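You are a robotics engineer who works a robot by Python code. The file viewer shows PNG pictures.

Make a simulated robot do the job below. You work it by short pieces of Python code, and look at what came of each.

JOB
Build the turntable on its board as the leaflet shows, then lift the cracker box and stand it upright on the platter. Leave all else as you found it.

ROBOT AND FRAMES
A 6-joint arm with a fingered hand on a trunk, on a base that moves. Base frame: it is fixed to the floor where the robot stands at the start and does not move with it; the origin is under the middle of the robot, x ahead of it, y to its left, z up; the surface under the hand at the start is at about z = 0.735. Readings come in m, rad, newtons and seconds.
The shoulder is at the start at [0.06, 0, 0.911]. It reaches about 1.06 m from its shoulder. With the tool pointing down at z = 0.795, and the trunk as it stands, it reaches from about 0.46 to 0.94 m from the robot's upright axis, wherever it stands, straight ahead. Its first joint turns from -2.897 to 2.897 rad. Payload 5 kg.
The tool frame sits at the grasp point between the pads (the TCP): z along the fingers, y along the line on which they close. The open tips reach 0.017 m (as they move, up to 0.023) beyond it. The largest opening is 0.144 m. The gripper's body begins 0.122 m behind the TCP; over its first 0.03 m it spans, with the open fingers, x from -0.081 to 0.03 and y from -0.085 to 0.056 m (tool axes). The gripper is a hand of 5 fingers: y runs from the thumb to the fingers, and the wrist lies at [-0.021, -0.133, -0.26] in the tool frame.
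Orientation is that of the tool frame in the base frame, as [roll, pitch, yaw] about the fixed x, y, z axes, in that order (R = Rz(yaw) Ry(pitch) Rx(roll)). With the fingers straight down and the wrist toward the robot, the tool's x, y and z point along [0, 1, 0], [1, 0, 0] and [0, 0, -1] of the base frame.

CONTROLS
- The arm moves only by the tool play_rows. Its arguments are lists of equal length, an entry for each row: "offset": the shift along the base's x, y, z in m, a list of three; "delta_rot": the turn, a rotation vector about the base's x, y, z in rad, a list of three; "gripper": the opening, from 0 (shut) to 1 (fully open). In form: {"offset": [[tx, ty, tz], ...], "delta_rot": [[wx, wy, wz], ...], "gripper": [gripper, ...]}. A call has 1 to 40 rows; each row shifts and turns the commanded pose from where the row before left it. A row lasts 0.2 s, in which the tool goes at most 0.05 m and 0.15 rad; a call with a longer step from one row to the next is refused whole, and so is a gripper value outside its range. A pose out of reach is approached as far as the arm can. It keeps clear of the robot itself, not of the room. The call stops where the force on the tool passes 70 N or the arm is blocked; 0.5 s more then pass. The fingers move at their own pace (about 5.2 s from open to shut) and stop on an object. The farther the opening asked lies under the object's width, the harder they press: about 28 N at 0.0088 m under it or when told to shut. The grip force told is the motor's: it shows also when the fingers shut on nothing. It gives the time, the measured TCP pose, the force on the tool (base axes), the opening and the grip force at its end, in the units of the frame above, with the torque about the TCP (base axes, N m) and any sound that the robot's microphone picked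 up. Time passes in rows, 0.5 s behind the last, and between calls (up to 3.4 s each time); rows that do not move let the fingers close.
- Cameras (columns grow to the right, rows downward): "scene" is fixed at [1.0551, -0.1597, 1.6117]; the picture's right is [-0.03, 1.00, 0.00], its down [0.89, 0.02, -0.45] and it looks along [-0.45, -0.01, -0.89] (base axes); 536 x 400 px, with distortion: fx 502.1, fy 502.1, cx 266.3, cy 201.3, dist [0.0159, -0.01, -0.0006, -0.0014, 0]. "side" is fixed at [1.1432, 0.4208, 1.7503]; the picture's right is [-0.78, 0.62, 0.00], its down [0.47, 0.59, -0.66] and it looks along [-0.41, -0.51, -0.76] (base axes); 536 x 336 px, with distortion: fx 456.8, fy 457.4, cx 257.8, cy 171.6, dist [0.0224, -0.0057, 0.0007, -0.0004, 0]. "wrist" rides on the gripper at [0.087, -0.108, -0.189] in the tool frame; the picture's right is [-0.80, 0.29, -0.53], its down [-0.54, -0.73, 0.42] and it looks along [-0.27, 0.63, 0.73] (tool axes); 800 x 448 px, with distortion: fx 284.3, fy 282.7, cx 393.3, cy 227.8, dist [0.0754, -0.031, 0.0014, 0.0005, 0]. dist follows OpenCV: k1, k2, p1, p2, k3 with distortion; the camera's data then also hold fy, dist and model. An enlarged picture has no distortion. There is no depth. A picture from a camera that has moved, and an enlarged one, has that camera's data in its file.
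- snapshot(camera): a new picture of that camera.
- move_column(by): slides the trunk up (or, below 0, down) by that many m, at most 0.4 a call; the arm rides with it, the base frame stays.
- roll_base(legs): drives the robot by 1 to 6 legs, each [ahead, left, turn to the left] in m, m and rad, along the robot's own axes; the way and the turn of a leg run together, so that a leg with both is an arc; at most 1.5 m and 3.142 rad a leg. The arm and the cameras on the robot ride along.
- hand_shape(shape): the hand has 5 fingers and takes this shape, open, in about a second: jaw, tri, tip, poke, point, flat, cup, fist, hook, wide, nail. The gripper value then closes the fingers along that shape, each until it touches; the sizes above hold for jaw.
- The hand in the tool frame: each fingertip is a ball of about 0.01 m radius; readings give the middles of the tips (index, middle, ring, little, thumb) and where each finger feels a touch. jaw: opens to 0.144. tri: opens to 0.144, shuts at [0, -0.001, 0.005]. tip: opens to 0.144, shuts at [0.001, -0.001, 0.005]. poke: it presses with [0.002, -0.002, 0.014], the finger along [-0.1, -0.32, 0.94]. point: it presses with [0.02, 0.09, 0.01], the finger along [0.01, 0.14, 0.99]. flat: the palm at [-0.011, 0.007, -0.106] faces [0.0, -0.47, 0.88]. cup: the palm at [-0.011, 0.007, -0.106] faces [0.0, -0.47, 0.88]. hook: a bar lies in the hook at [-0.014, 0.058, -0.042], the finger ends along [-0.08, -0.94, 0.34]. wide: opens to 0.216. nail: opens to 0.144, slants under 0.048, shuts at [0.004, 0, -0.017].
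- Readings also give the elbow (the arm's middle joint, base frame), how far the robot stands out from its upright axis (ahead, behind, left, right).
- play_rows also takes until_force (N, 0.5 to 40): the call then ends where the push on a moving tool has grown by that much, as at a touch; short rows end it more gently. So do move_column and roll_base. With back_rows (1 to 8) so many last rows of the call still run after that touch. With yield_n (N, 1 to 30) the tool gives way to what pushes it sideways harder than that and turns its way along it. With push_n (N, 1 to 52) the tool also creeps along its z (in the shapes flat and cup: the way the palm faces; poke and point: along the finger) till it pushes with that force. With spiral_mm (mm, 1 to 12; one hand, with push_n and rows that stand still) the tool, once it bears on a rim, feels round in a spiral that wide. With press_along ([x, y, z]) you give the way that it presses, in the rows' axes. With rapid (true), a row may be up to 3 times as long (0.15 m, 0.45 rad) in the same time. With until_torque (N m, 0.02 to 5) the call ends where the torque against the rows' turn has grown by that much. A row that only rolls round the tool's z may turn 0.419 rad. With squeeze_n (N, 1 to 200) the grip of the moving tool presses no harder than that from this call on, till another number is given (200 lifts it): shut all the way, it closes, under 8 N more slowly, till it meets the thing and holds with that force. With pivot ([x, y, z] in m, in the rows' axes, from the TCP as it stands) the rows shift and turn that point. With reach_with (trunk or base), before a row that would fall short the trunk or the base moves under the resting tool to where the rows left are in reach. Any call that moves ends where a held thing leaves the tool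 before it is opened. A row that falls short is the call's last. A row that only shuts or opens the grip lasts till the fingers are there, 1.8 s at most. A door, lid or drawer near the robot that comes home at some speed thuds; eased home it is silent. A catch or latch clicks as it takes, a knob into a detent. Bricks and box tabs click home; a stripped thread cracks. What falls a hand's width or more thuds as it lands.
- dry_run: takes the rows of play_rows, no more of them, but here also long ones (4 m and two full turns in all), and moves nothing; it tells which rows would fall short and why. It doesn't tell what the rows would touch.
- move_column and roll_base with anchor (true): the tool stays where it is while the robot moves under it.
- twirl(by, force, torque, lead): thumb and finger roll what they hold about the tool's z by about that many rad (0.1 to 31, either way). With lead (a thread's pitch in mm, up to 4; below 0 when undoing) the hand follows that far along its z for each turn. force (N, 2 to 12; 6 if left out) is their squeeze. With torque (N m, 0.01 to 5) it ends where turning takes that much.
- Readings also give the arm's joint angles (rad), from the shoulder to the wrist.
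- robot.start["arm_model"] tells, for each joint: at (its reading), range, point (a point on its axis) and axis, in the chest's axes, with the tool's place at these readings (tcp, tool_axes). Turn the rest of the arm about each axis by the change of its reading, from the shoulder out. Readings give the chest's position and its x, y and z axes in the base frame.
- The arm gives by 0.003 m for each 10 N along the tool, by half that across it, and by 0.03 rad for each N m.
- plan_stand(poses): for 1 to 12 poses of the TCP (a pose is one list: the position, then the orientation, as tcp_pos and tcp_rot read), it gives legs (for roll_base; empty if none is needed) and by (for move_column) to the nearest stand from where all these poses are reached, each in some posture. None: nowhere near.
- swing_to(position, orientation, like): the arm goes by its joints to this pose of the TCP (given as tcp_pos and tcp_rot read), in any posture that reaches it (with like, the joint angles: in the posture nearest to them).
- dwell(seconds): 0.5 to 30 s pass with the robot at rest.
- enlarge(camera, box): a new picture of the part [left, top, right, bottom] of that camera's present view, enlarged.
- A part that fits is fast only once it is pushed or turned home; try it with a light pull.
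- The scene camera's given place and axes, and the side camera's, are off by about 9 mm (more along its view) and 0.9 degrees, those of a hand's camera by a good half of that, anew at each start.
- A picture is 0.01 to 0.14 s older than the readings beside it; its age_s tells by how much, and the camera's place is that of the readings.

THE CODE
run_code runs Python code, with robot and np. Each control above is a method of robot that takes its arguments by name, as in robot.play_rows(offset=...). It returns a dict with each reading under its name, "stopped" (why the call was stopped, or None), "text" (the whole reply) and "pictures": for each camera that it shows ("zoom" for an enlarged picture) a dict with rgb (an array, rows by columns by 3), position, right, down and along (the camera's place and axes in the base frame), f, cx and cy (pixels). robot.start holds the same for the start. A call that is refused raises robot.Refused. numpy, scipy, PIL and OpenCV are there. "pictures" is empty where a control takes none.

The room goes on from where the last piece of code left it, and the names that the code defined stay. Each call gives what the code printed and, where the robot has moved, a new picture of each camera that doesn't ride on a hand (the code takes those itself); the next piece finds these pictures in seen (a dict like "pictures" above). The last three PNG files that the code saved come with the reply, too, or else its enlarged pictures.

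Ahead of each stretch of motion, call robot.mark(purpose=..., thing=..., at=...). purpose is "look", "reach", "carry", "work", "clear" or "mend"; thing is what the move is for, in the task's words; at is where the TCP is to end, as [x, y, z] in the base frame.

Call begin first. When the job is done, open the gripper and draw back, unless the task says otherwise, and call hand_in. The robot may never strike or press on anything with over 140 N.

Request:
begin()

```text
The code runs in /workdir/runs/start0.
time_s: 0.0
tcp_pos: [0.5183, -0.145, 1.038]
tcp_rot: [-3.141, -0.001, 1.568]
ft_force: [0.7, 0.0, -0.9]
moment: [0.0, -0.01, -0.02]
grip_width: 0.1437
finger_force: 0.0
shape: jaw
fingertips: [[0.0089, 0.081, 0.0047], [-0.0161, 0.0819, 0.0063], [-0.0395, 0.0831, -0.0004], [-0.061, 0.08, -0.026], [-0.0006, -0.0833, 0.0035]]
joint angles: [0.473, -0.239, 0.0, 1.822, 0.014, 1.166, -0.894]
elbow: [0.0196, 0.0226, 1.2639]
trunk travel left (down, up): [-0.32, 0.27]
robot x, y, heading: [-0.0029, -0.0001, -0.001]
stands out: [0.626, 0.319, 0.319, 0.319]
chest position: [-0.0002, -0.0005, 0.9105]
chest axes: [[1.0, 0.0, -0.0004], [0.0, 1.0, -0.0001], [0.0004, 0.0001, 1.0]]
at 0 s; pictures: scene, side
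```

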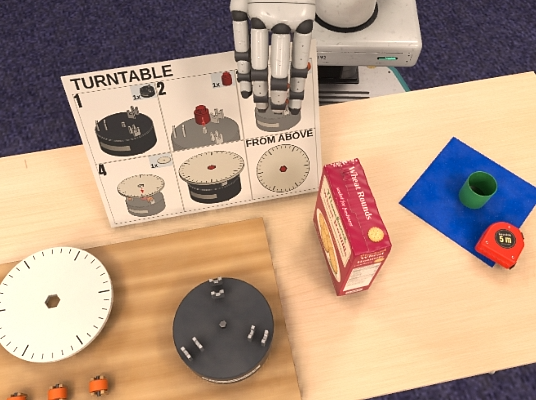

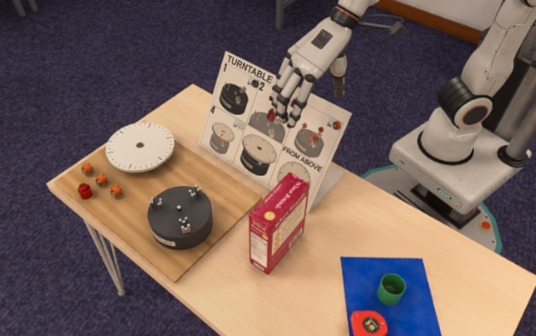

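```python
from PIL import Image
print(robot.start.keys())
print({k:v for k,v in robot.start.items() if k not in ('pictures','text')})
def enl(cam,box,name):
    r=robot.enlarge(camera=cam,box=box)
    p=r['pictures']['zoom']
    Image.fromarray(np.asarray(p['rgb']).astype('uint8')).save(name)
    print({k:v for k,v in p.items() if k!='rgb'},np.asarray(p['rgb']).shape)
    return p
z1=enl('scene',[55,40,215,160],'a.png')
z2=enl('scene',[85,115,325,235],'b.png')
z3=enl('side',[240,70,360,200],'c.png')
```

```text
dict_keys(['stopped', 'text', 'time_s', 'tcp_pos', 'tcp_rot', 'ft_force', 'moment', 'grip_width', 'finger_force', 'shape', 'fingertips', 'joint angles', 'elbow', 'trunk travel left (down, up)', 'robot x, y, heading', 'stands out', 'chest position', 'chest axes', 'pictures', 'arm_model'])
{'stopped': None, 'time_s': 0.0, 'tcp_pos': [0.5183, -0.145, 1.038], 'tcp_rot': [-3.141, -0.001, 1.568], 'ft_force': [0.7, 0.0, -0.9], 'moment': [0.0, -0.01, -0.02], 'grip_width': 0.1437, 'finger_force': 0.0, 'shape': 'jaw', 'fingertips': [[0.0089, 0.081, 0.0047], [-0.0161, 0.0819, 0.0063], [-0.0395, 0.0831, -0.0004], [-0.061, 0.08, -0.026], [-0.0006, -0.0833, 0.0035]], 'joint angles': [0.473, -0.239, 0.0, 1.822, 0.014, 1.166, -0.894], 'elbow': [0.0196, 0.0226, 1.2639], 'trunk travel left (down, up)': [-0.32, 0.27], 'robot x, y, heading': [-0.0029, -0.0001, -0.001], 'stands out': [0.626, 0.319, 0.319, 0.319], 'chest position': [-0.0002, -0.0005, 0.9105], 'chest axes': [[1.0, 0.0, -0.0004], [0.0, 1.0, -0.0001], [0.0004, 0.0001, 1.0]], 'arm_model': {'at': [0.47368, -0.23981, 0.0, 1.82282, 0.01361, 1.16623, -0.89291], 'range': [[-2.86234, 2.86234], [-1.46608, 2.05949], [0.0, 0.0], [0.03491, 2.56563], [-2.86234, 2.86234], [-2.86234, 2.86234], [-3.00197, 3.00197]], 'point': [[0.0597,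 -0.0001, -0.1714], [0.0596, -0.0001, 0.0003], [0.0372, 0.0114, 0.1033], [0.0186, 0.0209, 0.3532], [0.1358, -0.0392, 0.3907], [0.3841, -0.1665, 0.3874], [0.4262, -0.1665, 0.3315]], 'axis': [[0.0004, 0.0001, -1.0], [0.4562, 0.8899, 0.0003], [0.0, 0.0, 0.0], [0.4562, 0.8899, 0.0003], [0.8898, -0.4561, -0.0118], [0.8402, 0.5423, 0.0062], [0.6018, -0.0009, -0.7987]], 'slides': [False, False, False, False, False, False, False], 'tcp': [0.5174, -0.1454, 0.1272], 'tool_axes': [[0.001, 1.0, -0.0004], [1.0, -0.001, -0.0001], [-0.0001, -0.0004, -1.0]]}}
{'position': array([ 1.0551, -0.1597,  1.6117]), 'right': array([-0.025 ,  0.9997,  0.    ]), 'down': array([ 0.8913,  0.0223, -0.453 ]), 'along': array([-0.4528, -0.0113, -0.8915]), 'f': 1657.1, 'cx': 699.4, 'cy': 531.0, 'age_s': 0.088} (396, 536, 3)
{'position': array([ 1.0551, -0.1597,  1.6117]), 'right': array([-0.025 ,  0.9997,  0.    ]), 'down': array([ 0.8913,  0.0223, -0.453 ]), 'along': array([-0.4528, -0.0113, -0.8915]), 'f': 1124.1, 'cx': 404.4, 'cy': 256.5, 'age_s': 0.088} (396, 536, 3)
{'position': array([1.1432, 0.4208, 1.7503]), 'right': array([-0.7823,  0.6229,  0.    ]), 'down': array([ 0.4705,  0.5909, -0.6553]), 'along': array([-0.4082, -0.5127, -0.7554]), 'f': 1168.0, 'cx': 160.1, 'cy': 259.2, 'age_s': 0.11} (332, 536, 3)
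at 0 s; pictures: a.png, b.png, c.png
```

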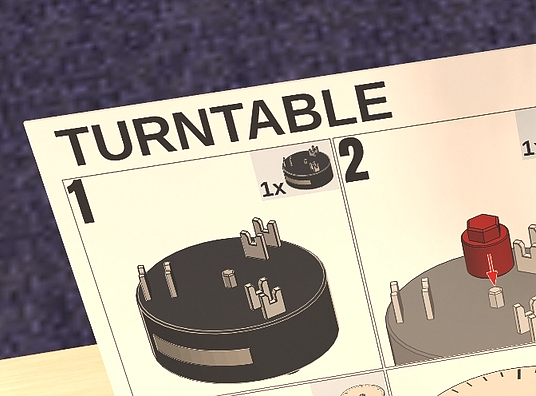

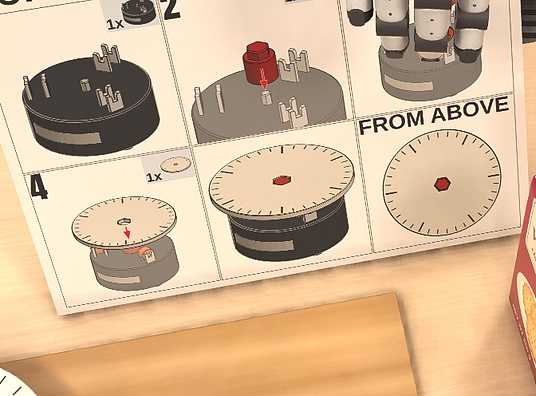

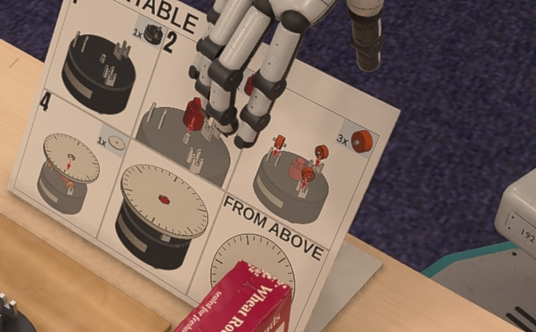

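```python
z1=enl('side',[285,110,345,160],'a.png')
z2=enl('scene',[165,275,285,390],'b.png')
z3=enl('side',[65,150,135,205],'c.png')
```

```text
{'position': array([1.1432, 0.4208, 1.7503]), 'right': array([-0.7823,  0.6229,  0.    ]), 'down': array([ 0.4705,  0.5909, -0.6553]), 'along': array([-0.4082, -0.5127, -0.7554]), 'f': 3033.7, 'cx': -111.7, 'cy': 408.4, 'age_s': 0.11} (332, 536, 3)
{'position': array([ 1.0551, -0.1597,  1.6117]), 'right': array([-0.025 ,  0.9997,  0.    ]), 'down': array([ 0.8913,  0.0223, -0.453 ]), 'along': array([-0.4528, -0.0113, -0.8915]), 'f': 1730.0, 'cx': 409.8, 'cy': -253.9, 'age_s': 0.088} (396, 536, 3)
{'position': array([1.1432, 0.4208, 1.7503]), 'right': array([-0.7823,  0.6229,  0.    ]), 'down': array([ 0.4705,  0.5909, -0.6553]), 'along': array([-0.4082, -0.5127, -0.7554]), 'f': 2766.7, 'cx': 1220.3, 'cy': 130.3, 'age_s': 0.11} (332, 536, 3)
at 0 s; pictures: a.png, b.png, c.png
```

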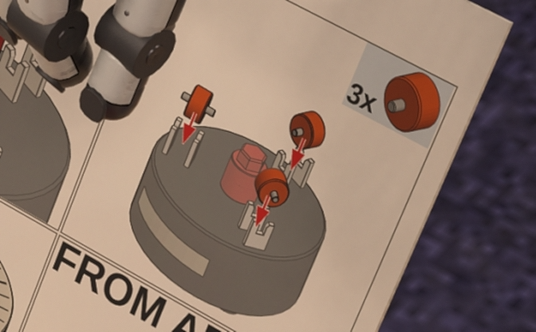

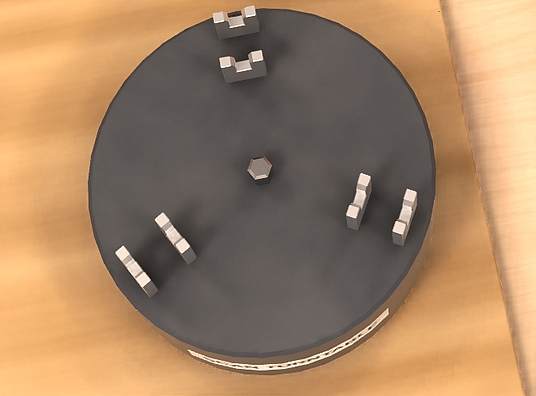

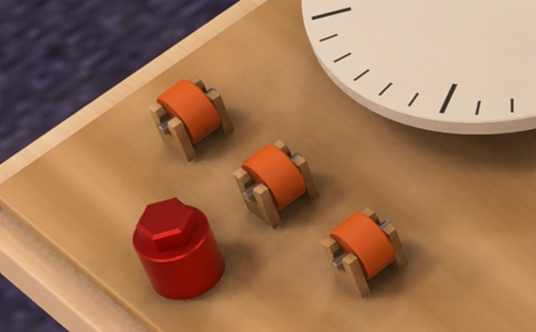

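```python
z4=enl('scene',[0,240,125,365],'a.png')
z5=enl('scene',[0,340,120,400],'b.png')
z6=enl('side',[140,180,225,250],'c.png')
```

```text
{'position': array([ 1.0551, -0.1597,  1.6117]), 'right': array([-0.025 ,  0.9997,  0.    ]), 'down': array([ 0.8913,  0.0223, -0.453 ]), 'along': array([-0.4528, -0.0113, -0.8915]), 'f': 1593.2, 'cx': 868.7, 'cy': -122.7, 'age_s': 0.088} (396, 536, 3)
{'position': array([ 1.0551, -0.1597,  1.6117]), 'right': array([-0.025 ,  0.9997,  0.    ]), 'down': array([ 0.8913,  0.0223, -0.453 ]), 'along': array([-0.4528, -0.0113, -0.8915]), 'f': 2262.0, 'cx': 1191.9, 'cy': -515.0, 'age_s': 0.088} (396, 536, 3)
{'position': array([1.1432, 0.4208, 1.7503]), 'right': array([-0.7823,  0.6229,  0.    ]), 'down': array([ 0.4705,  0.5909, -0.6553]), 'along': array([-0.4082, -0.5127, -0.7554]), 'f': 2168.0, 'cx': 624.8, 'cy': -39.6, 'age_s': 0.11} (332, 536, 3)
at 0 s; pictures: a.png, b.png, c.png
```

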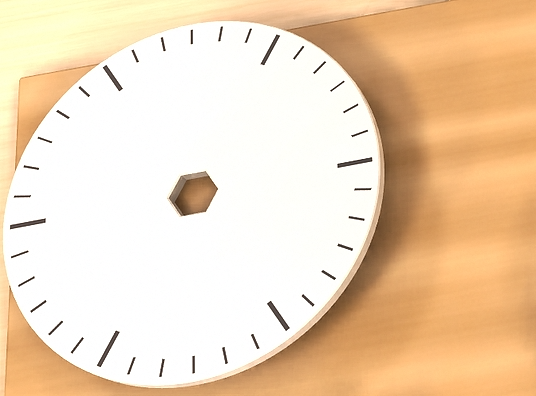

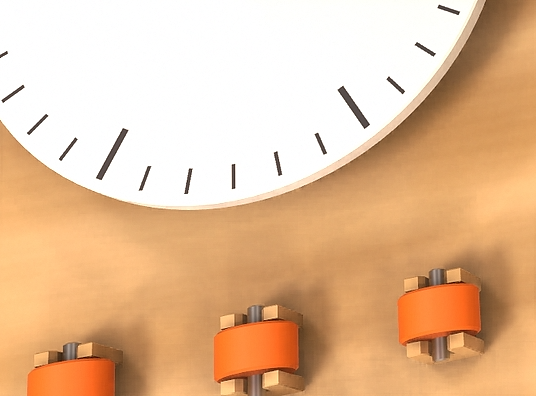

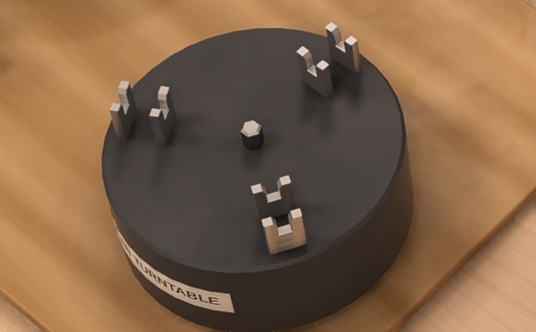

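```python
def snap(cam,name):
    r=robot.snapshot(camera=cam)
    p=r['pictures'][cam]
    Image.fromarray(np.asarray(p['rgb']).astype('uint8')).save(name)
    print({k:v for k,v in p.items() if k!='rgb'},np.asarray(p['rgb']).shape)
    return p
w=snap('wrist','a.png')
z7=enl('scene',[290,145,420,305],'b.png')
z8=enl('side',[230,165,330,285],'c.png')
```

```text
{'position': array([ 0.4114, -0.0574,  1.2267]), 'right': array([ 0.2851, -0.7964,  0.5334]), 'down': array([-0.726 , -0.5428, -0.4224]), 'along': array([ 0.6258, -0.2668, -0.7328]), 'f': 284.3, 'cx': 393.3, 'cy': 227.8, 'fy': 282.7, 'dist': array([ 0.0754, -0.031 ,  0.0014,  0.0005,  0.    ]), 'model': 'radial', 'age_s': 0.047} (448, 800, 3)
{'position': array([ 1.0551, -0.1597,  1.6117]), 'right': array([-0.025 ,  0.9997,  0.    ]), 'down': array([ 0.8913,  0.0223, -0.453 ]), 'along': array([-0.4528, -0.0113, -0.8915]), 'f': 1241.8, 'cx': 48.6, 'cy': 139.2, 'age_s': 0.088} (396, 536, 3)
{'position': array([1.1432, 0.4208, 1.7503]), 'right': array([-0.7823,  0.6229,  0.    ]), 'down': array([ 0.4705,  0.5909, -0.6553]), 'along': array([-0.4082, -0.5127, -0.7554]), 'f': 1267.0, 'cx': 206.3, 'cy': 18.1, 'age_s': 0.11} (332, 536, 3)
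at 0 s; pictures: a.png, b.png, c.png
```

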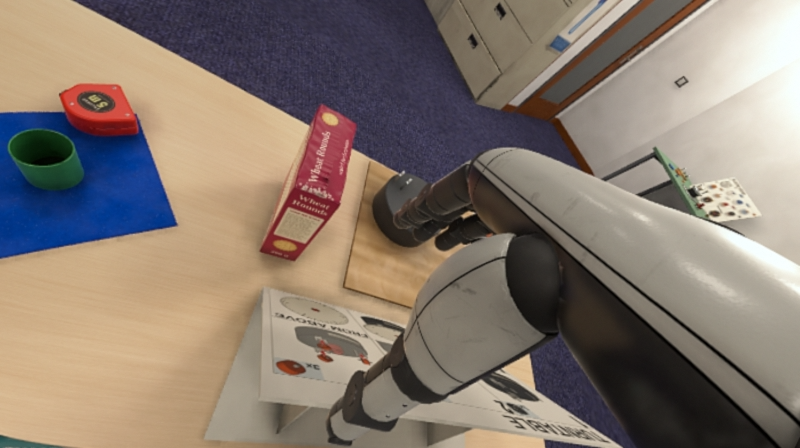

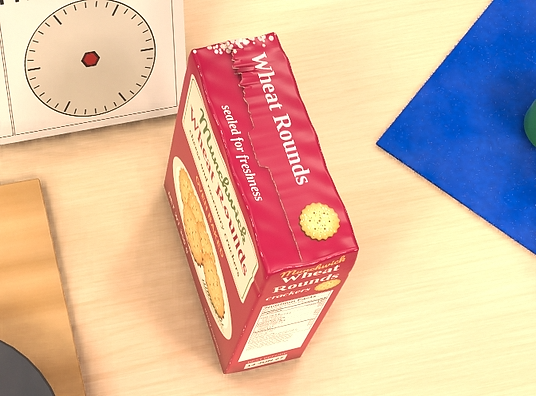

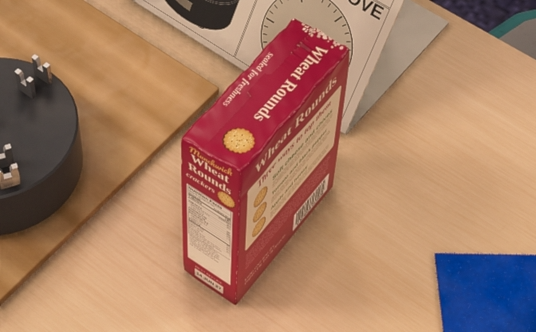

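```python
import cv2, pickle
from scipy.spatial.transform import Rotation as Rot
from scipy.optimize import least_squares
np.set_printoptions(precision=4,suppress=True,linewidth=160)
CAM0={c:robot.start['pictures'][c] for c in ('scene','side')}
def getz(cam,box):
    return robot.enlarge(camera=cam,box=[float(b) for b in box])['pictures']['zoom']
def mosaic(cam,box,F=3000.):
    # undistorted mosaic in normalised coords
    c=CAM0[cam] if cam in CAM0 else w
    H,W=np.asarray(c['rgb']).shape[:2]
    x0=(box[0]-c['cx'])/c['f'];x1=(box[2]-c['cx'])/c['f'];y0=(box[1]-c['cy'])/c['f'];y1=(box[3]-c['cy'])/c['f']
    OW=int((x1-x0)*F);OH=int((y1-y0)*F);cx=-x0*F;cy=-y0*F
    out=np.zeros((OH,OW,3),np.float32);ws=np.zeros((OH,OW),np.float32)
    s=min(F/c['f'],6.)
    bw,bh=W/s,H/s
    nx=max(1,int(np.ceil((box[2]-box[0]+6-bw)/(bw*0.9)))+1);ny=max(1,int(np.ceil((box[3]-box[1]+6-bh)/(bh*0.9)))+1)
    for l in (np.linspace(box[0]-3,box[2]+3-bw,nx) if nx>1 else [(box[0]+box[2]-bw)/2]):
        for t in (np.linspace(box[1]-3,box[3]+3-bh,ny) if ny>1 else [(box[1]+box[3]-bh)/2]):
            l_=min(max(l,0),W-bw);t_=min(max(t,0),H-bh)
            p=getz(cam,[l_,t_,l_+bw,t_+bh])
            k=F/p['f'];M=np.array([[k,0,cx-k*p['cx']],[0,k,cy-k*p['cy']]])
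            im=np.asarray(p['rgb']).astype(np.float32)
            hh,ww=im.shape[:2]
            wt=np.minimum.outer(np.minimum(np.arange(hh),np.arange(hh)[::-1]),np.minimum(np.arange(ww),np.arange(ww)[::-1])).astype(np.float32)**2
            wi=cv2.warpAffine(wt,M,(OW,OH))
            out+=cv2.warpAffine(im,M,(OW,OH),flags=cv2.INTER_CUBIC,borderMode=cv2.BORDER_REPLICATE)*wi[...,None];ws+=wi
    q={k:p[k] for k in ('position','right','down','along')}
    q.update(rgb=np.clip(out/np.maximum(ws,1e-6)[...,None],0,255).astype('uint8'),f=F,cx=cx,cy=cy,cam=cam)
    return q
def save(p,name,crop=None,k=1,gamma=1,grid=0):
    im=np.asarray(p['rgb'] if isinstance(p,dict) else p).astype('uint8')
    if gamma!=1: im=(255*(im/255.)**gamma).astype('uint8')
    if crop is None: crop=[0,0,im.shape[1],im.shape[0]]
    im=im[crop[1]:crop[3],crop[0]:crop[2]]
    if k!=1: im=cv2.resize(im,None,fx=k,fy=k,interpolation=cv2.INTER_CUBIC)
    im=np.ascontiguousarray(im)
    if grid:
        for x in range((crop[0]//grid+1)*grid,crop[2],grid):
            X=int((x-crop[0]+.5)*k-.5);cv2.line(im,(X,0),(X,8),(0,255,0),1);cv2.putText(im,str(x),(X-12,20),0,0.4,(0,255,0),1)
        for y in range((crop[1]//grid+1)*grid,crop[3],grid):
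            Y=int((y-crop[1]+.5)*k-.5);cv2.line(im,(0,Y),(8,Y),(0,255,0),1);cv2.putText(im,str(y),(10,Y+4),0,0.4,(0,255,0),1)
    Image.fromarray(im).save(name)
import time
t=time.time()
mS=mosaic('scene',[165,270,280,390]);mD=mosaic('side',[142,180,220,255])
print(time.time()-t,mS['rgb'].shape,mD['rgb'].shape)
save(mS,'a.png',k=1.5);save(mD,'b.png',k=2)
```

```text
3.376742124557495 (716, 687, 3) (492, 512, 3)
at 0 s; pictures: a.png, b.png
```

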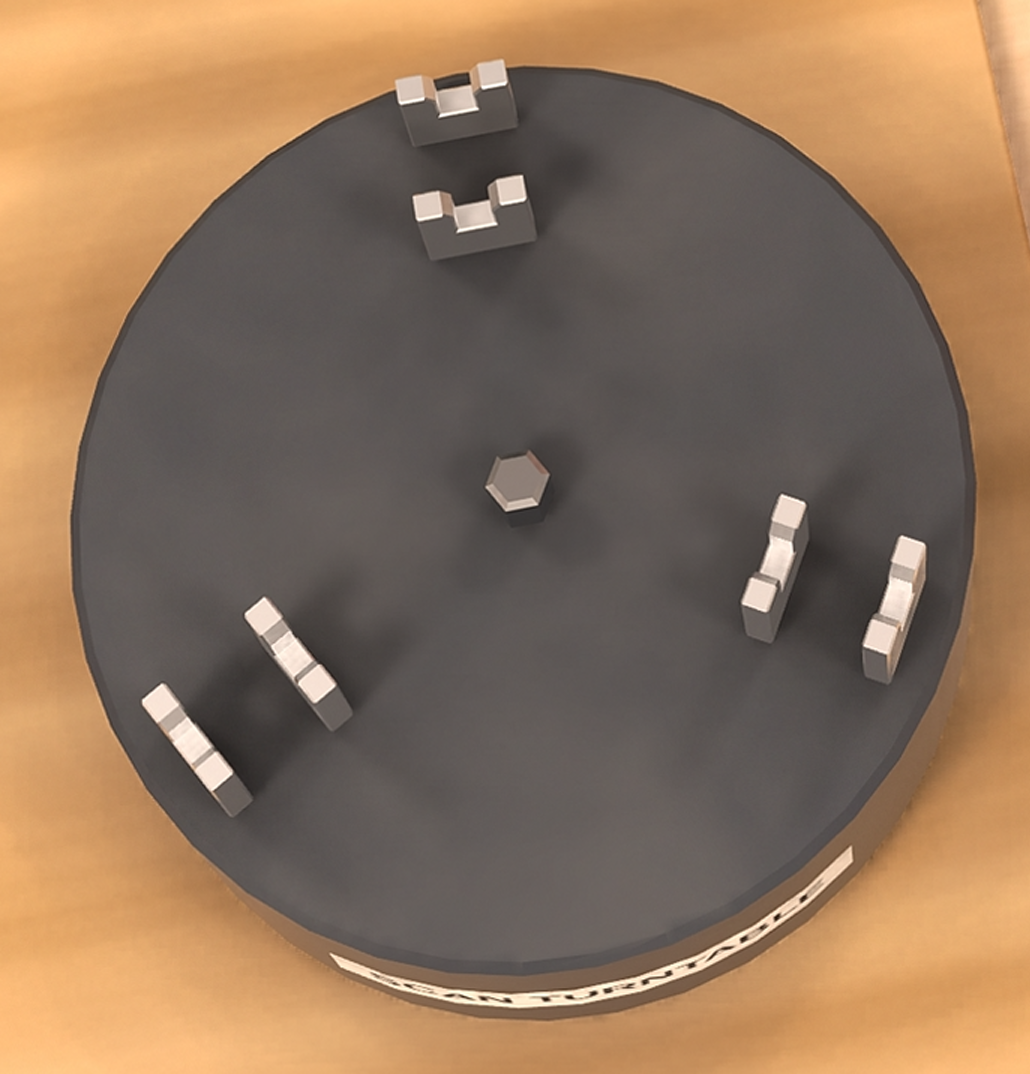

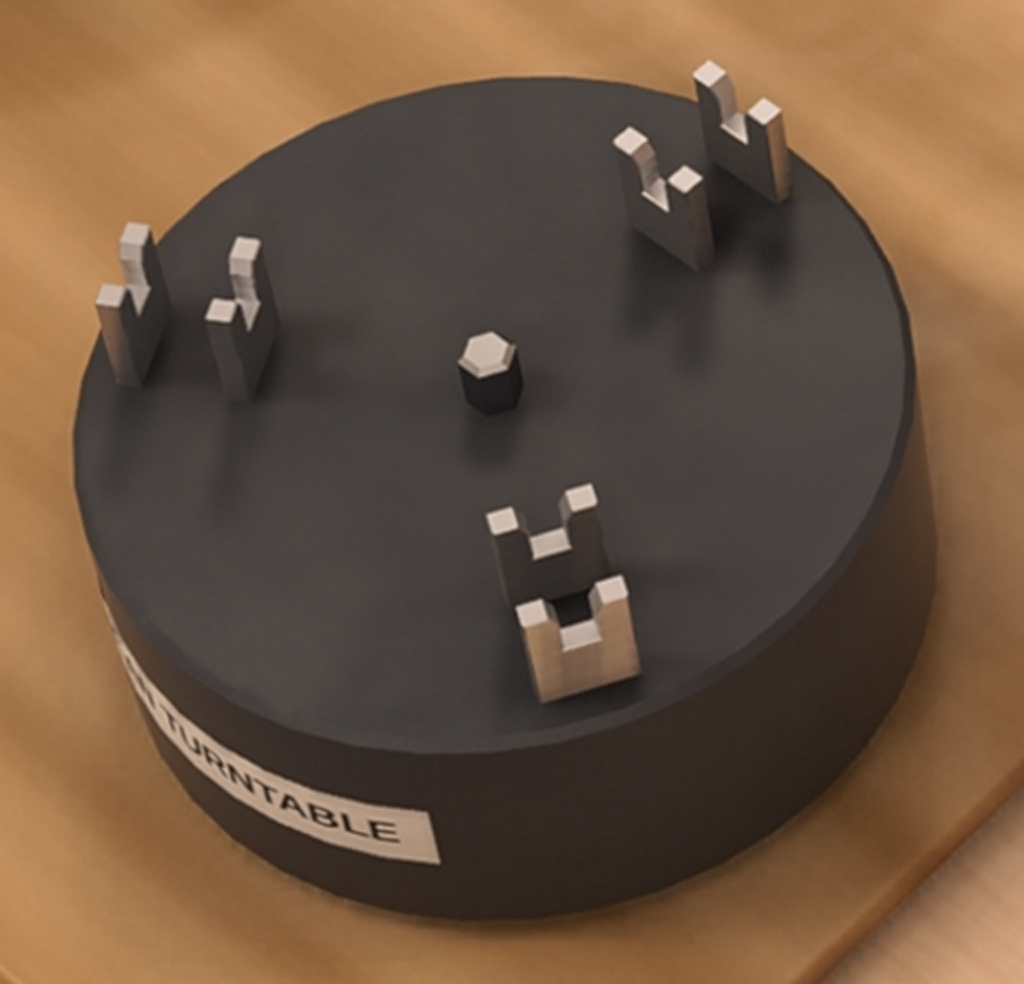

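```python
t=time.time()
FS=mosaic('scene',[0,0,536,400]);FD=mosaic('side',[30,0,536,336])
print(time.time()-t,FS['rgb'].shape,FD['rgb'].shape,FS['cx'],FS['cy'],FD['cx'],FD['cy'])
pickle.dump((FS,FD,mS,mD),open('mos0.pkl','wb'))
save(FS,'a.png',k=0.5,grid=200);save(FD,'b.png',k=0.5,grid=200)
```

```text
88.46922063827515 (2389, 3202, 3) (2206, 3323, 3) 1591.117307309301 1202.7484564827723 1496.059544658494 1126.970227670753
at 0 s; pictures: a.png, b.png
```

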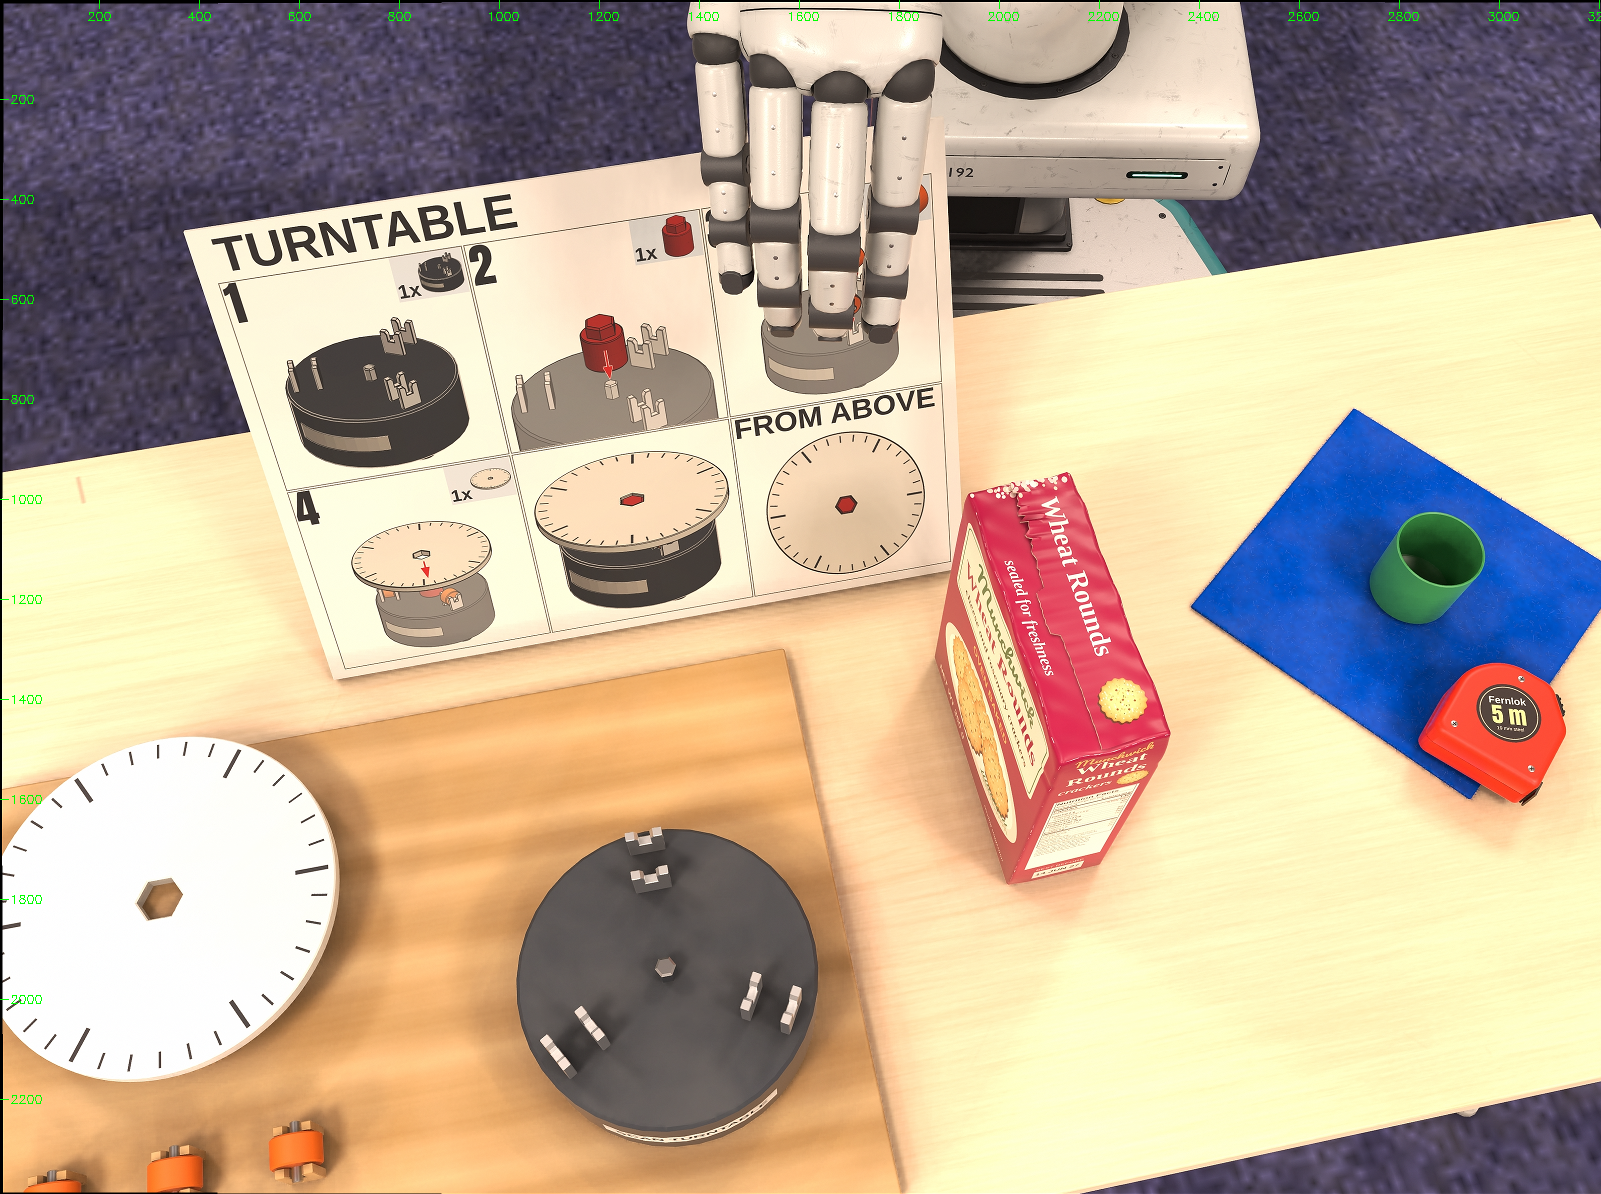

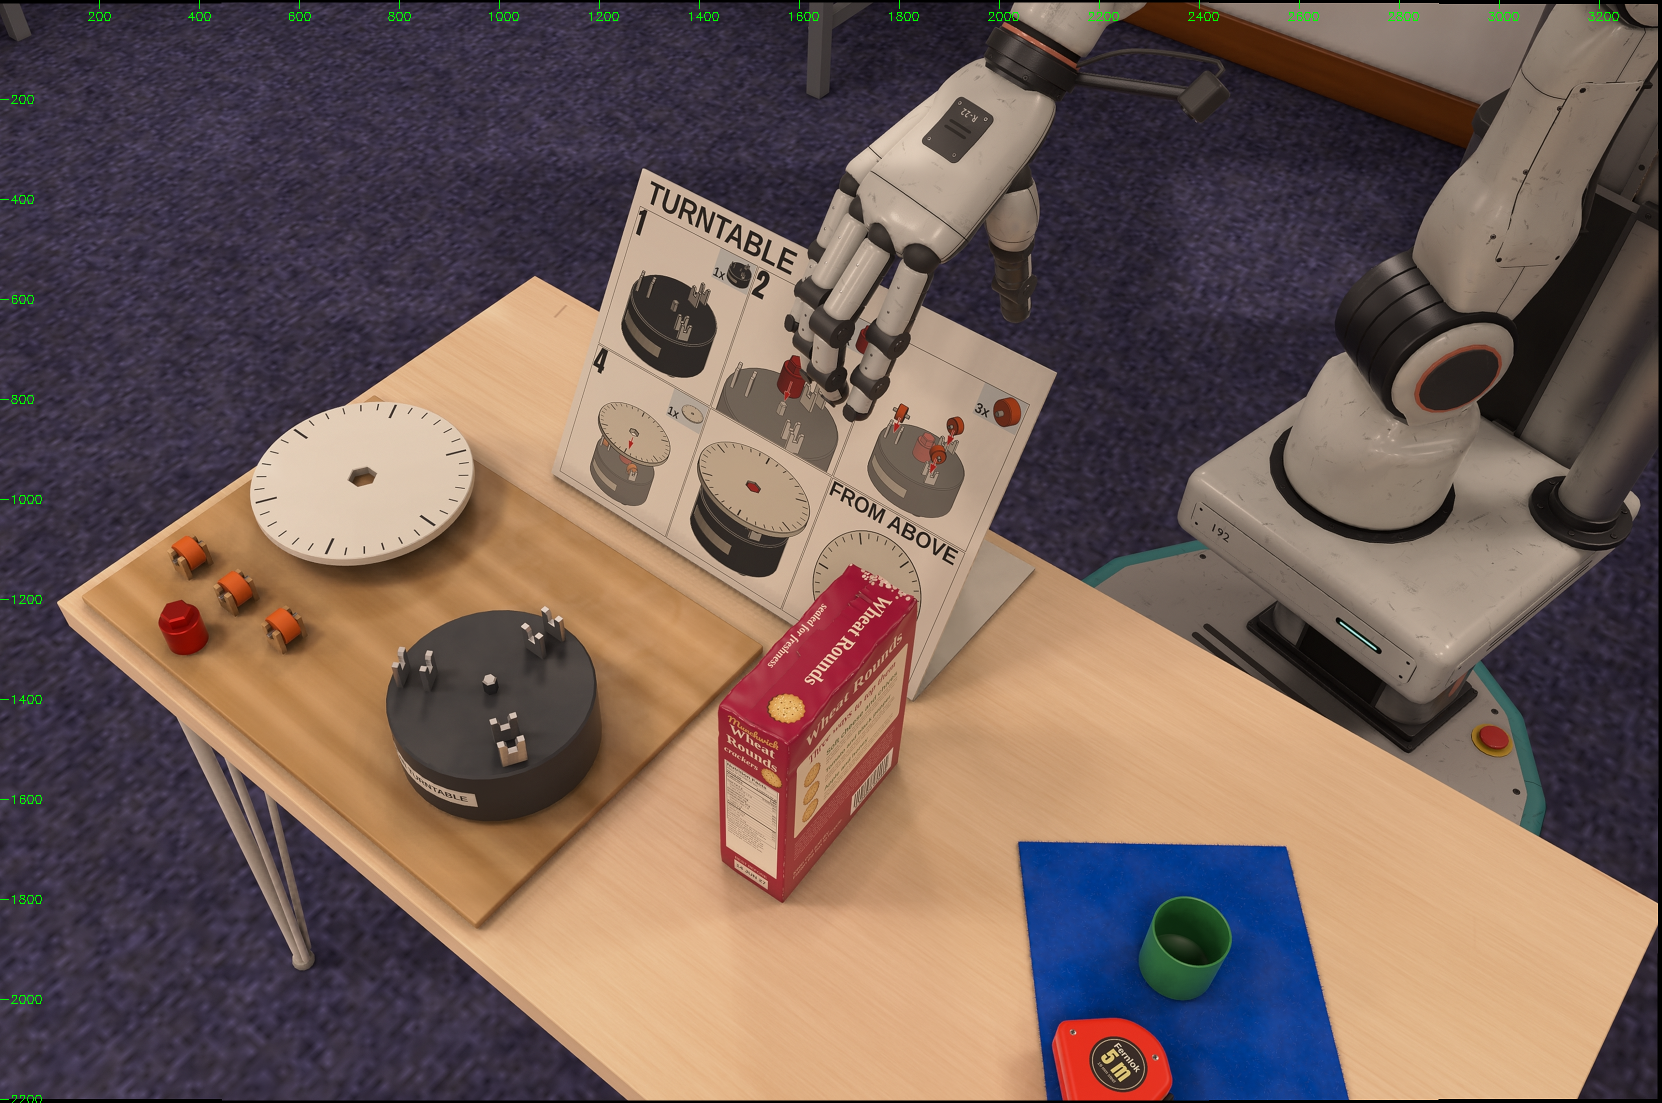

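```python
W0=mosaic('wrist',[0,0,620,448],F=1200.)
W0['tcp_pos']=np.array(robot.start['tcp_pos']);W0['tcp_rot']=np.array(robot.start['tcp_rot'])
save(W0,'a.png',k=0.6,grid=200)
def Rc(p):
    M=np.array([p['right'],p['down'],p['along']],float).T
    u,s,vt=np.linalg.svd(M);return u@vt
def ray(p,uv):
    d=Rc(p)@np.array([(uv[0]-p['cx'])/p['f'],(uv[1]-p['cy'])/p['f'],1.]);return np.array(p['position'],float),d/np.linalg.norm(d)
def proj(p,X):
    x=(np.asarray(X,float)-np.array(p['position']))@Rc(p)
    return np.stack([x[...,0]/x[...,2]*p['f']+p['cx'],x[...,1]/x[...,2]*p['f']+p['cy']],-1)
def tri(*obs):
    A=np.zeros((3,3));b=np.zeros(3);rs=[]
    for p,uv in obs:
        o,d=ray(p,uv);P=np.eye(3)-np.outer(d,d);A+=P;b+=P@o;rs.append((o,P))
    X=np.linalg.solve(A,b);return X,max(np.linalg.norm(P@(X-o)) for o,P in rs)
def onz(p,uv,z):
    o,d=ray(p,uv);return o+d*(z-o[2])/d[2]
fs=dict(Ao1=(412,88),Ao2=(491,73),Ai1=(428,205),Ai2=(510,189),Bi1=(789,511),Bi2=(760,594),Bo1=(909,553),Bo2=(881,636),Ci1=(263,615),Ci2=(317,684),Co1=(161,701),Co2=(214,771),sh=(517.5,480))
fd=dict(Ao1=(709,72.5),Ao2=(764,110),Ai1=(630,139),Ai2=(686,178),Bi1=(581,496),Bi2=(502,520),Bo1=(611,587),Bo2=(533,612),Ci1=(245,247),Ci2=(221,310),Co1=(136,233),Co2=(111,295),sh=(487,351))
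for k in fs: print(k,*tri((mS,(np.array(fs[k])+.5)/1.5-.5),(mD,(np.array(fd[k])+.5)/2-.5)))
for k,a,b in [('leafTL',(184,231),(643,168)),('leafBL',(334,678),(552,473)),('leafBR',(965,572),(911,697)),('board',(784,649),(762,645)),('plat',(160,899),(362,476)),('roll3',(296,1148),(283,622)),('roll2',(175,1172),(234,585)),('cloth1',(1354,408),(1286,847)),('cloth2',(1191,606),(1019,842)),('boxT1',(968,491),(851,564)),('boxT2',(1068,472),(917,598)),('boxT3',(1170,735),(787,741)),('boxT4',(1059,765),(719,704)),('boxB3',(1094,869),(783,901)),('boxB4',(1009,884),(722,863))]:
    print(k,*tri((FS,np.array(a)*2+.5),(FD,np.array(b)*2+.5)))
print(W0['position'],W0['cx'],W0['cy'])
```

```text
Ao1 [ 0.8081 -0.2534  0.8476] 0.00021335308814271435
Ao2 [ 0.8046 -0.2398  0.8465] 0.0002562388409338537
Ai1 [ 0.8292 -0.249   0.8476] 0.00025230314209376855
Ai2 [ 0.8257 -0.235   0.8467] 0.0002497431747474471
Bi1 [ 0.8813 -0.1842  0.8477] 0.0003410335854881811
Bi2 [ 0.8954 -0.1886  0.8479] 0.00045651665984653816
Bo1 [ 0.8879 -0.1638  0.8478] 0.0003970062738633492
Bo2 [ 0.9017 -0.1681  0.8476] 0.0004514654314694283
Ci1 [ 0.9007 -0.2712  0.8492] 2.542683699546699e-05
Ci2 [ 0.9118 -0.2613  0.8489] 3.493518858041118e-05
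Co1 [ 0.9152 -0.2868  0.8494] 3.1744959341718843e-06
Co2 [ 0.9262 -0.277   0.8493] 3.6167667203863584e-05
sh [ 0.8741 -0.2315  0.8358] 4.741813364693064e-05
leafTL [ 0.5319 -0.4935  1.0001] 0.0027003863791535184
leafBL [ 0.6769 -0.4594  0.7488] 0.0012979850834148388
leafBR [ 0.5911 -0.0606  0.7504] 0.002195322785343742
board [ 0.6527 -0.1769  0.7538] 0.0006509574652153904
plat [ 0.8345 -0.5151  0.8009] 0.001440512590439235
roll3 [ 0.9614 -0.4224  0.7855] 0.00022067045878573384
roll2 [ 0.9752 -0.4821  0.7877] 0.00010459041544305531
cloth1 [0.4505 0.2162 0.7367] 0.0010065742680843929
cloth2 [0.6103 0.0866 0.7403] 0.0006114294360607687
boxT1 [ 0.6501 -0.0803  0.944 ] 0.0003478183167608373
boxT2 [ 0.6359 -0.0276  0.9439] 0.0007073261060670629
boxT3 [0.7852 0.0111 0.9497] 0.00031295066858356047
boxT4 [ 0.7998 -0.0415  0.9453] 0.0004747540460653216
boxB3 [0.7859 0.0124 0.7398] 0.0013987956795934102
boxB4 [ 0.8003 -0.0396  0.7436] 0.001304168754987858
[ 0.4114 -0.0574  1.2267] 1660.077383046078 961.5195216320787
at 0 s; pictures: a.png
```

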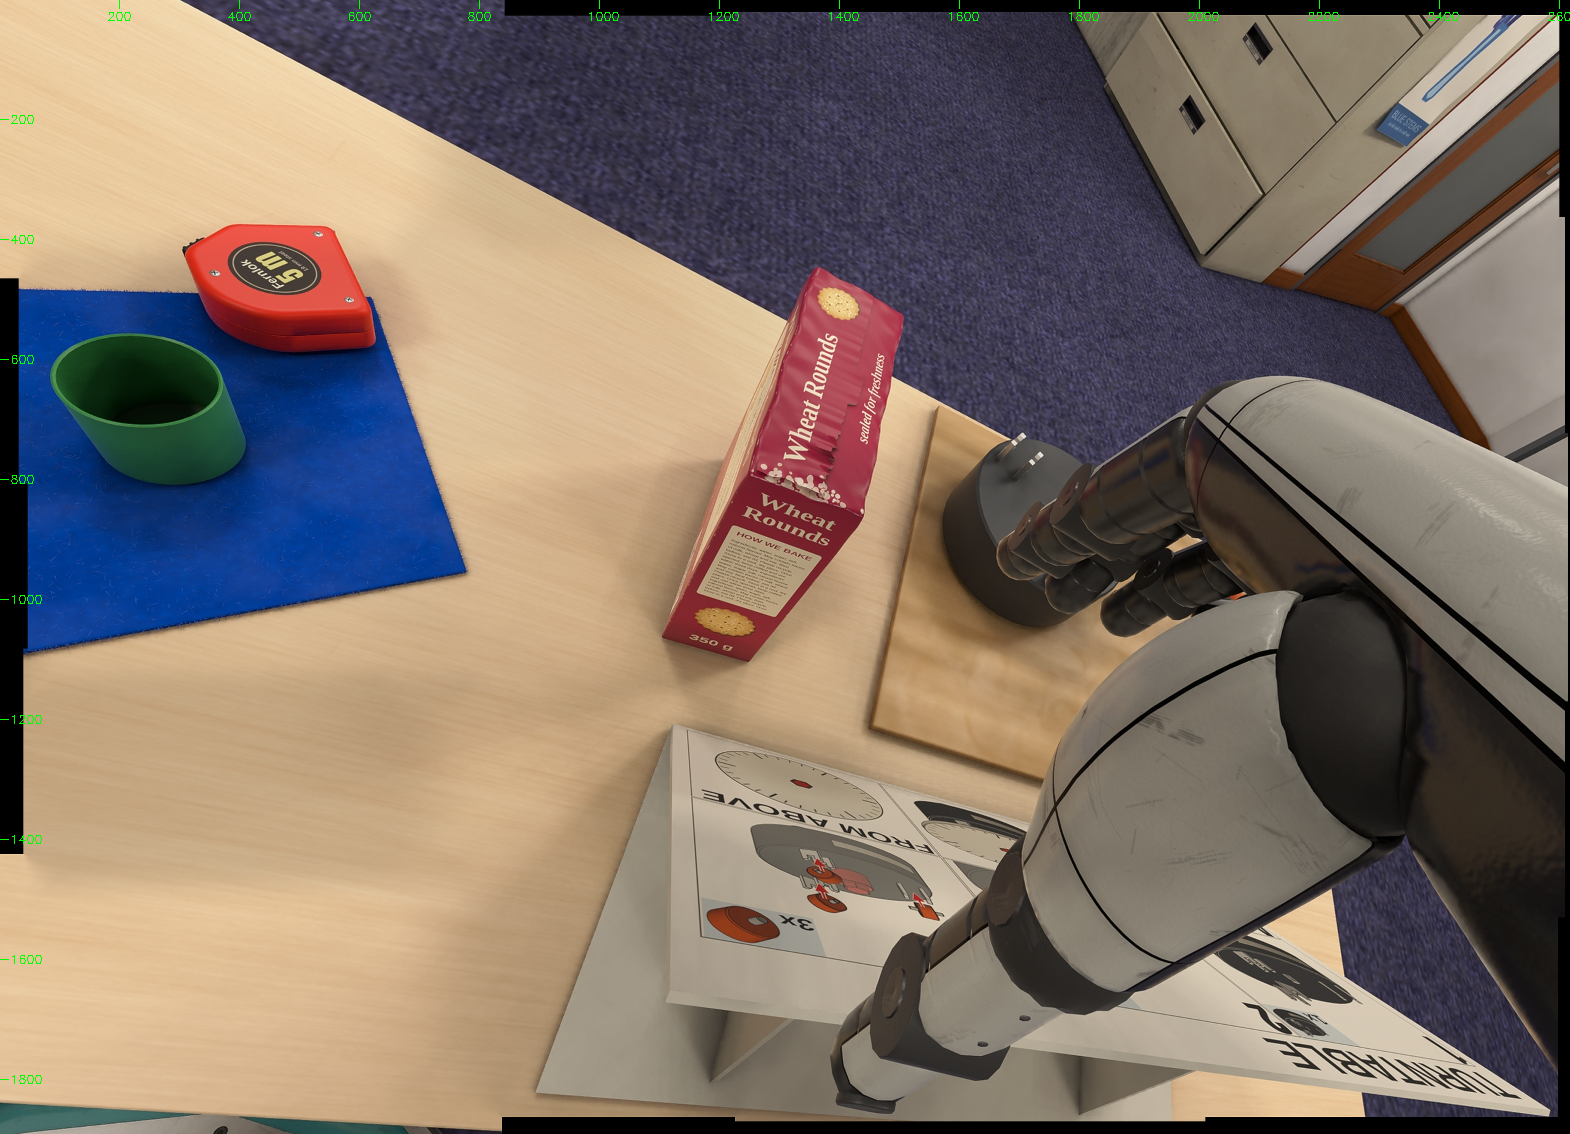

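```python
def s2(a): return np.array(a,float)*2+.5
for n,uv in [('tabNR',(535,276)),('tabFR',(57,602)),('tabNL',(1657,905))]: print(n,onz(FD,s2(uv),0.742))
for n,uv in [('tabNL',(1592,214)),('tabN',(2,472)),('tabF',(1600,1081))]: print(n,onz(FS,s2(uv),0.738))
for n,uv in [('bFL',(478,921)),('bFR',(82,596)),('bNR',(375,395))]: print(n,onz(FD,s2(uv),0.756))
print('leg',onz(FD,s2((303,962)),0.0),onz(FS,s2((1468,1110)),0.0))
print('leafTR',onz(FD,s2((1057,372)),0.997))
print('led',tri((FS,s2((1157,175))),(FD,s2((1358,635)))))
print('192',tri((FS,s2((960,173))),(FD,s2((1220,533)))))
for uv in [(240,750),(328,867),(249,1026),(70,1061),(75,779)]:
    X=onz(FS,s2(uv),0.801);print(X,np.linalg.norm(X[:2]-[0.8345,-0.5151]))
for uv in [(339,866),(244,741)]:
    X=onz(FS,s2(uv),0.801);print(X,np.linalg.norm(X[:2]-[0.8345,-0.5151]))
print('hub',onz(FD,s2((178,610)),0.795),onz(FD,s2((186,637)),0.757))
save(FD,'a.png',[280,1030,640,1340],k=4,grid=50)
save(FS,'b.png',[0,2200,720,2389],k=2.2,grid=50)
save(FD,'c.png',[470,770,990,1180],k=2.8,grid=50)
```

```text
tabNR [ 0.5232 -0.7225  0.742 ]
tabFR [ 1.0965 -0.6031  0.742 ]
tabNL [0.2792 0.4203 0.742 ]
tabNL [0.2699 0.4199 0.738 ]
tabN [ 0.526  -0.7151  0.738 ]
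tabF [0.9024 0.2889 0.738 ]
bFL [ 0.9739 -0.1068  0.756 ]
bFR [ 1.0777 -0.582   0.756 ]
bNR [ 0.7545 -0.6492  0.756 ]
leg [ 1.0469 -0.5965  0.    ] [0.8058 0.5258 0.    ]
leafTR [ 0.4374 -0.0945  0.997 ]
led (array([0.1958, 0.1099, 0.6913]), np.float64(0.00013343016485120403))
192 (array([ 0.1955, -0.0483,  0.6898]), np.float64(0.0007435231035015125))
[ 0.7477 -0.488   0.801 ] 0.09095730039041824
[ 0.8156 -0.4256  0.801 ] 0.09142087195486234
[ 0.9031 -0.4531  0.801 ] 0.09242952529361818
[ 0.9233 -0.5435  0.801 ] 0.09326307677481571
[ 0.7677 -0.5789  0.801 ] 0.09236369030517255
[ 0.8149 -0.4196  0.801 ] 0.09746436837313595
[ 0.7421 -0.4867  0.801 ] 0.09666979095025334
hub [ 1.0245 -0.4792  0.795 ] [ 1.0271 -0.4833  0.757 ]
at 0 s; pictures: a.png, b.png, c.png
```

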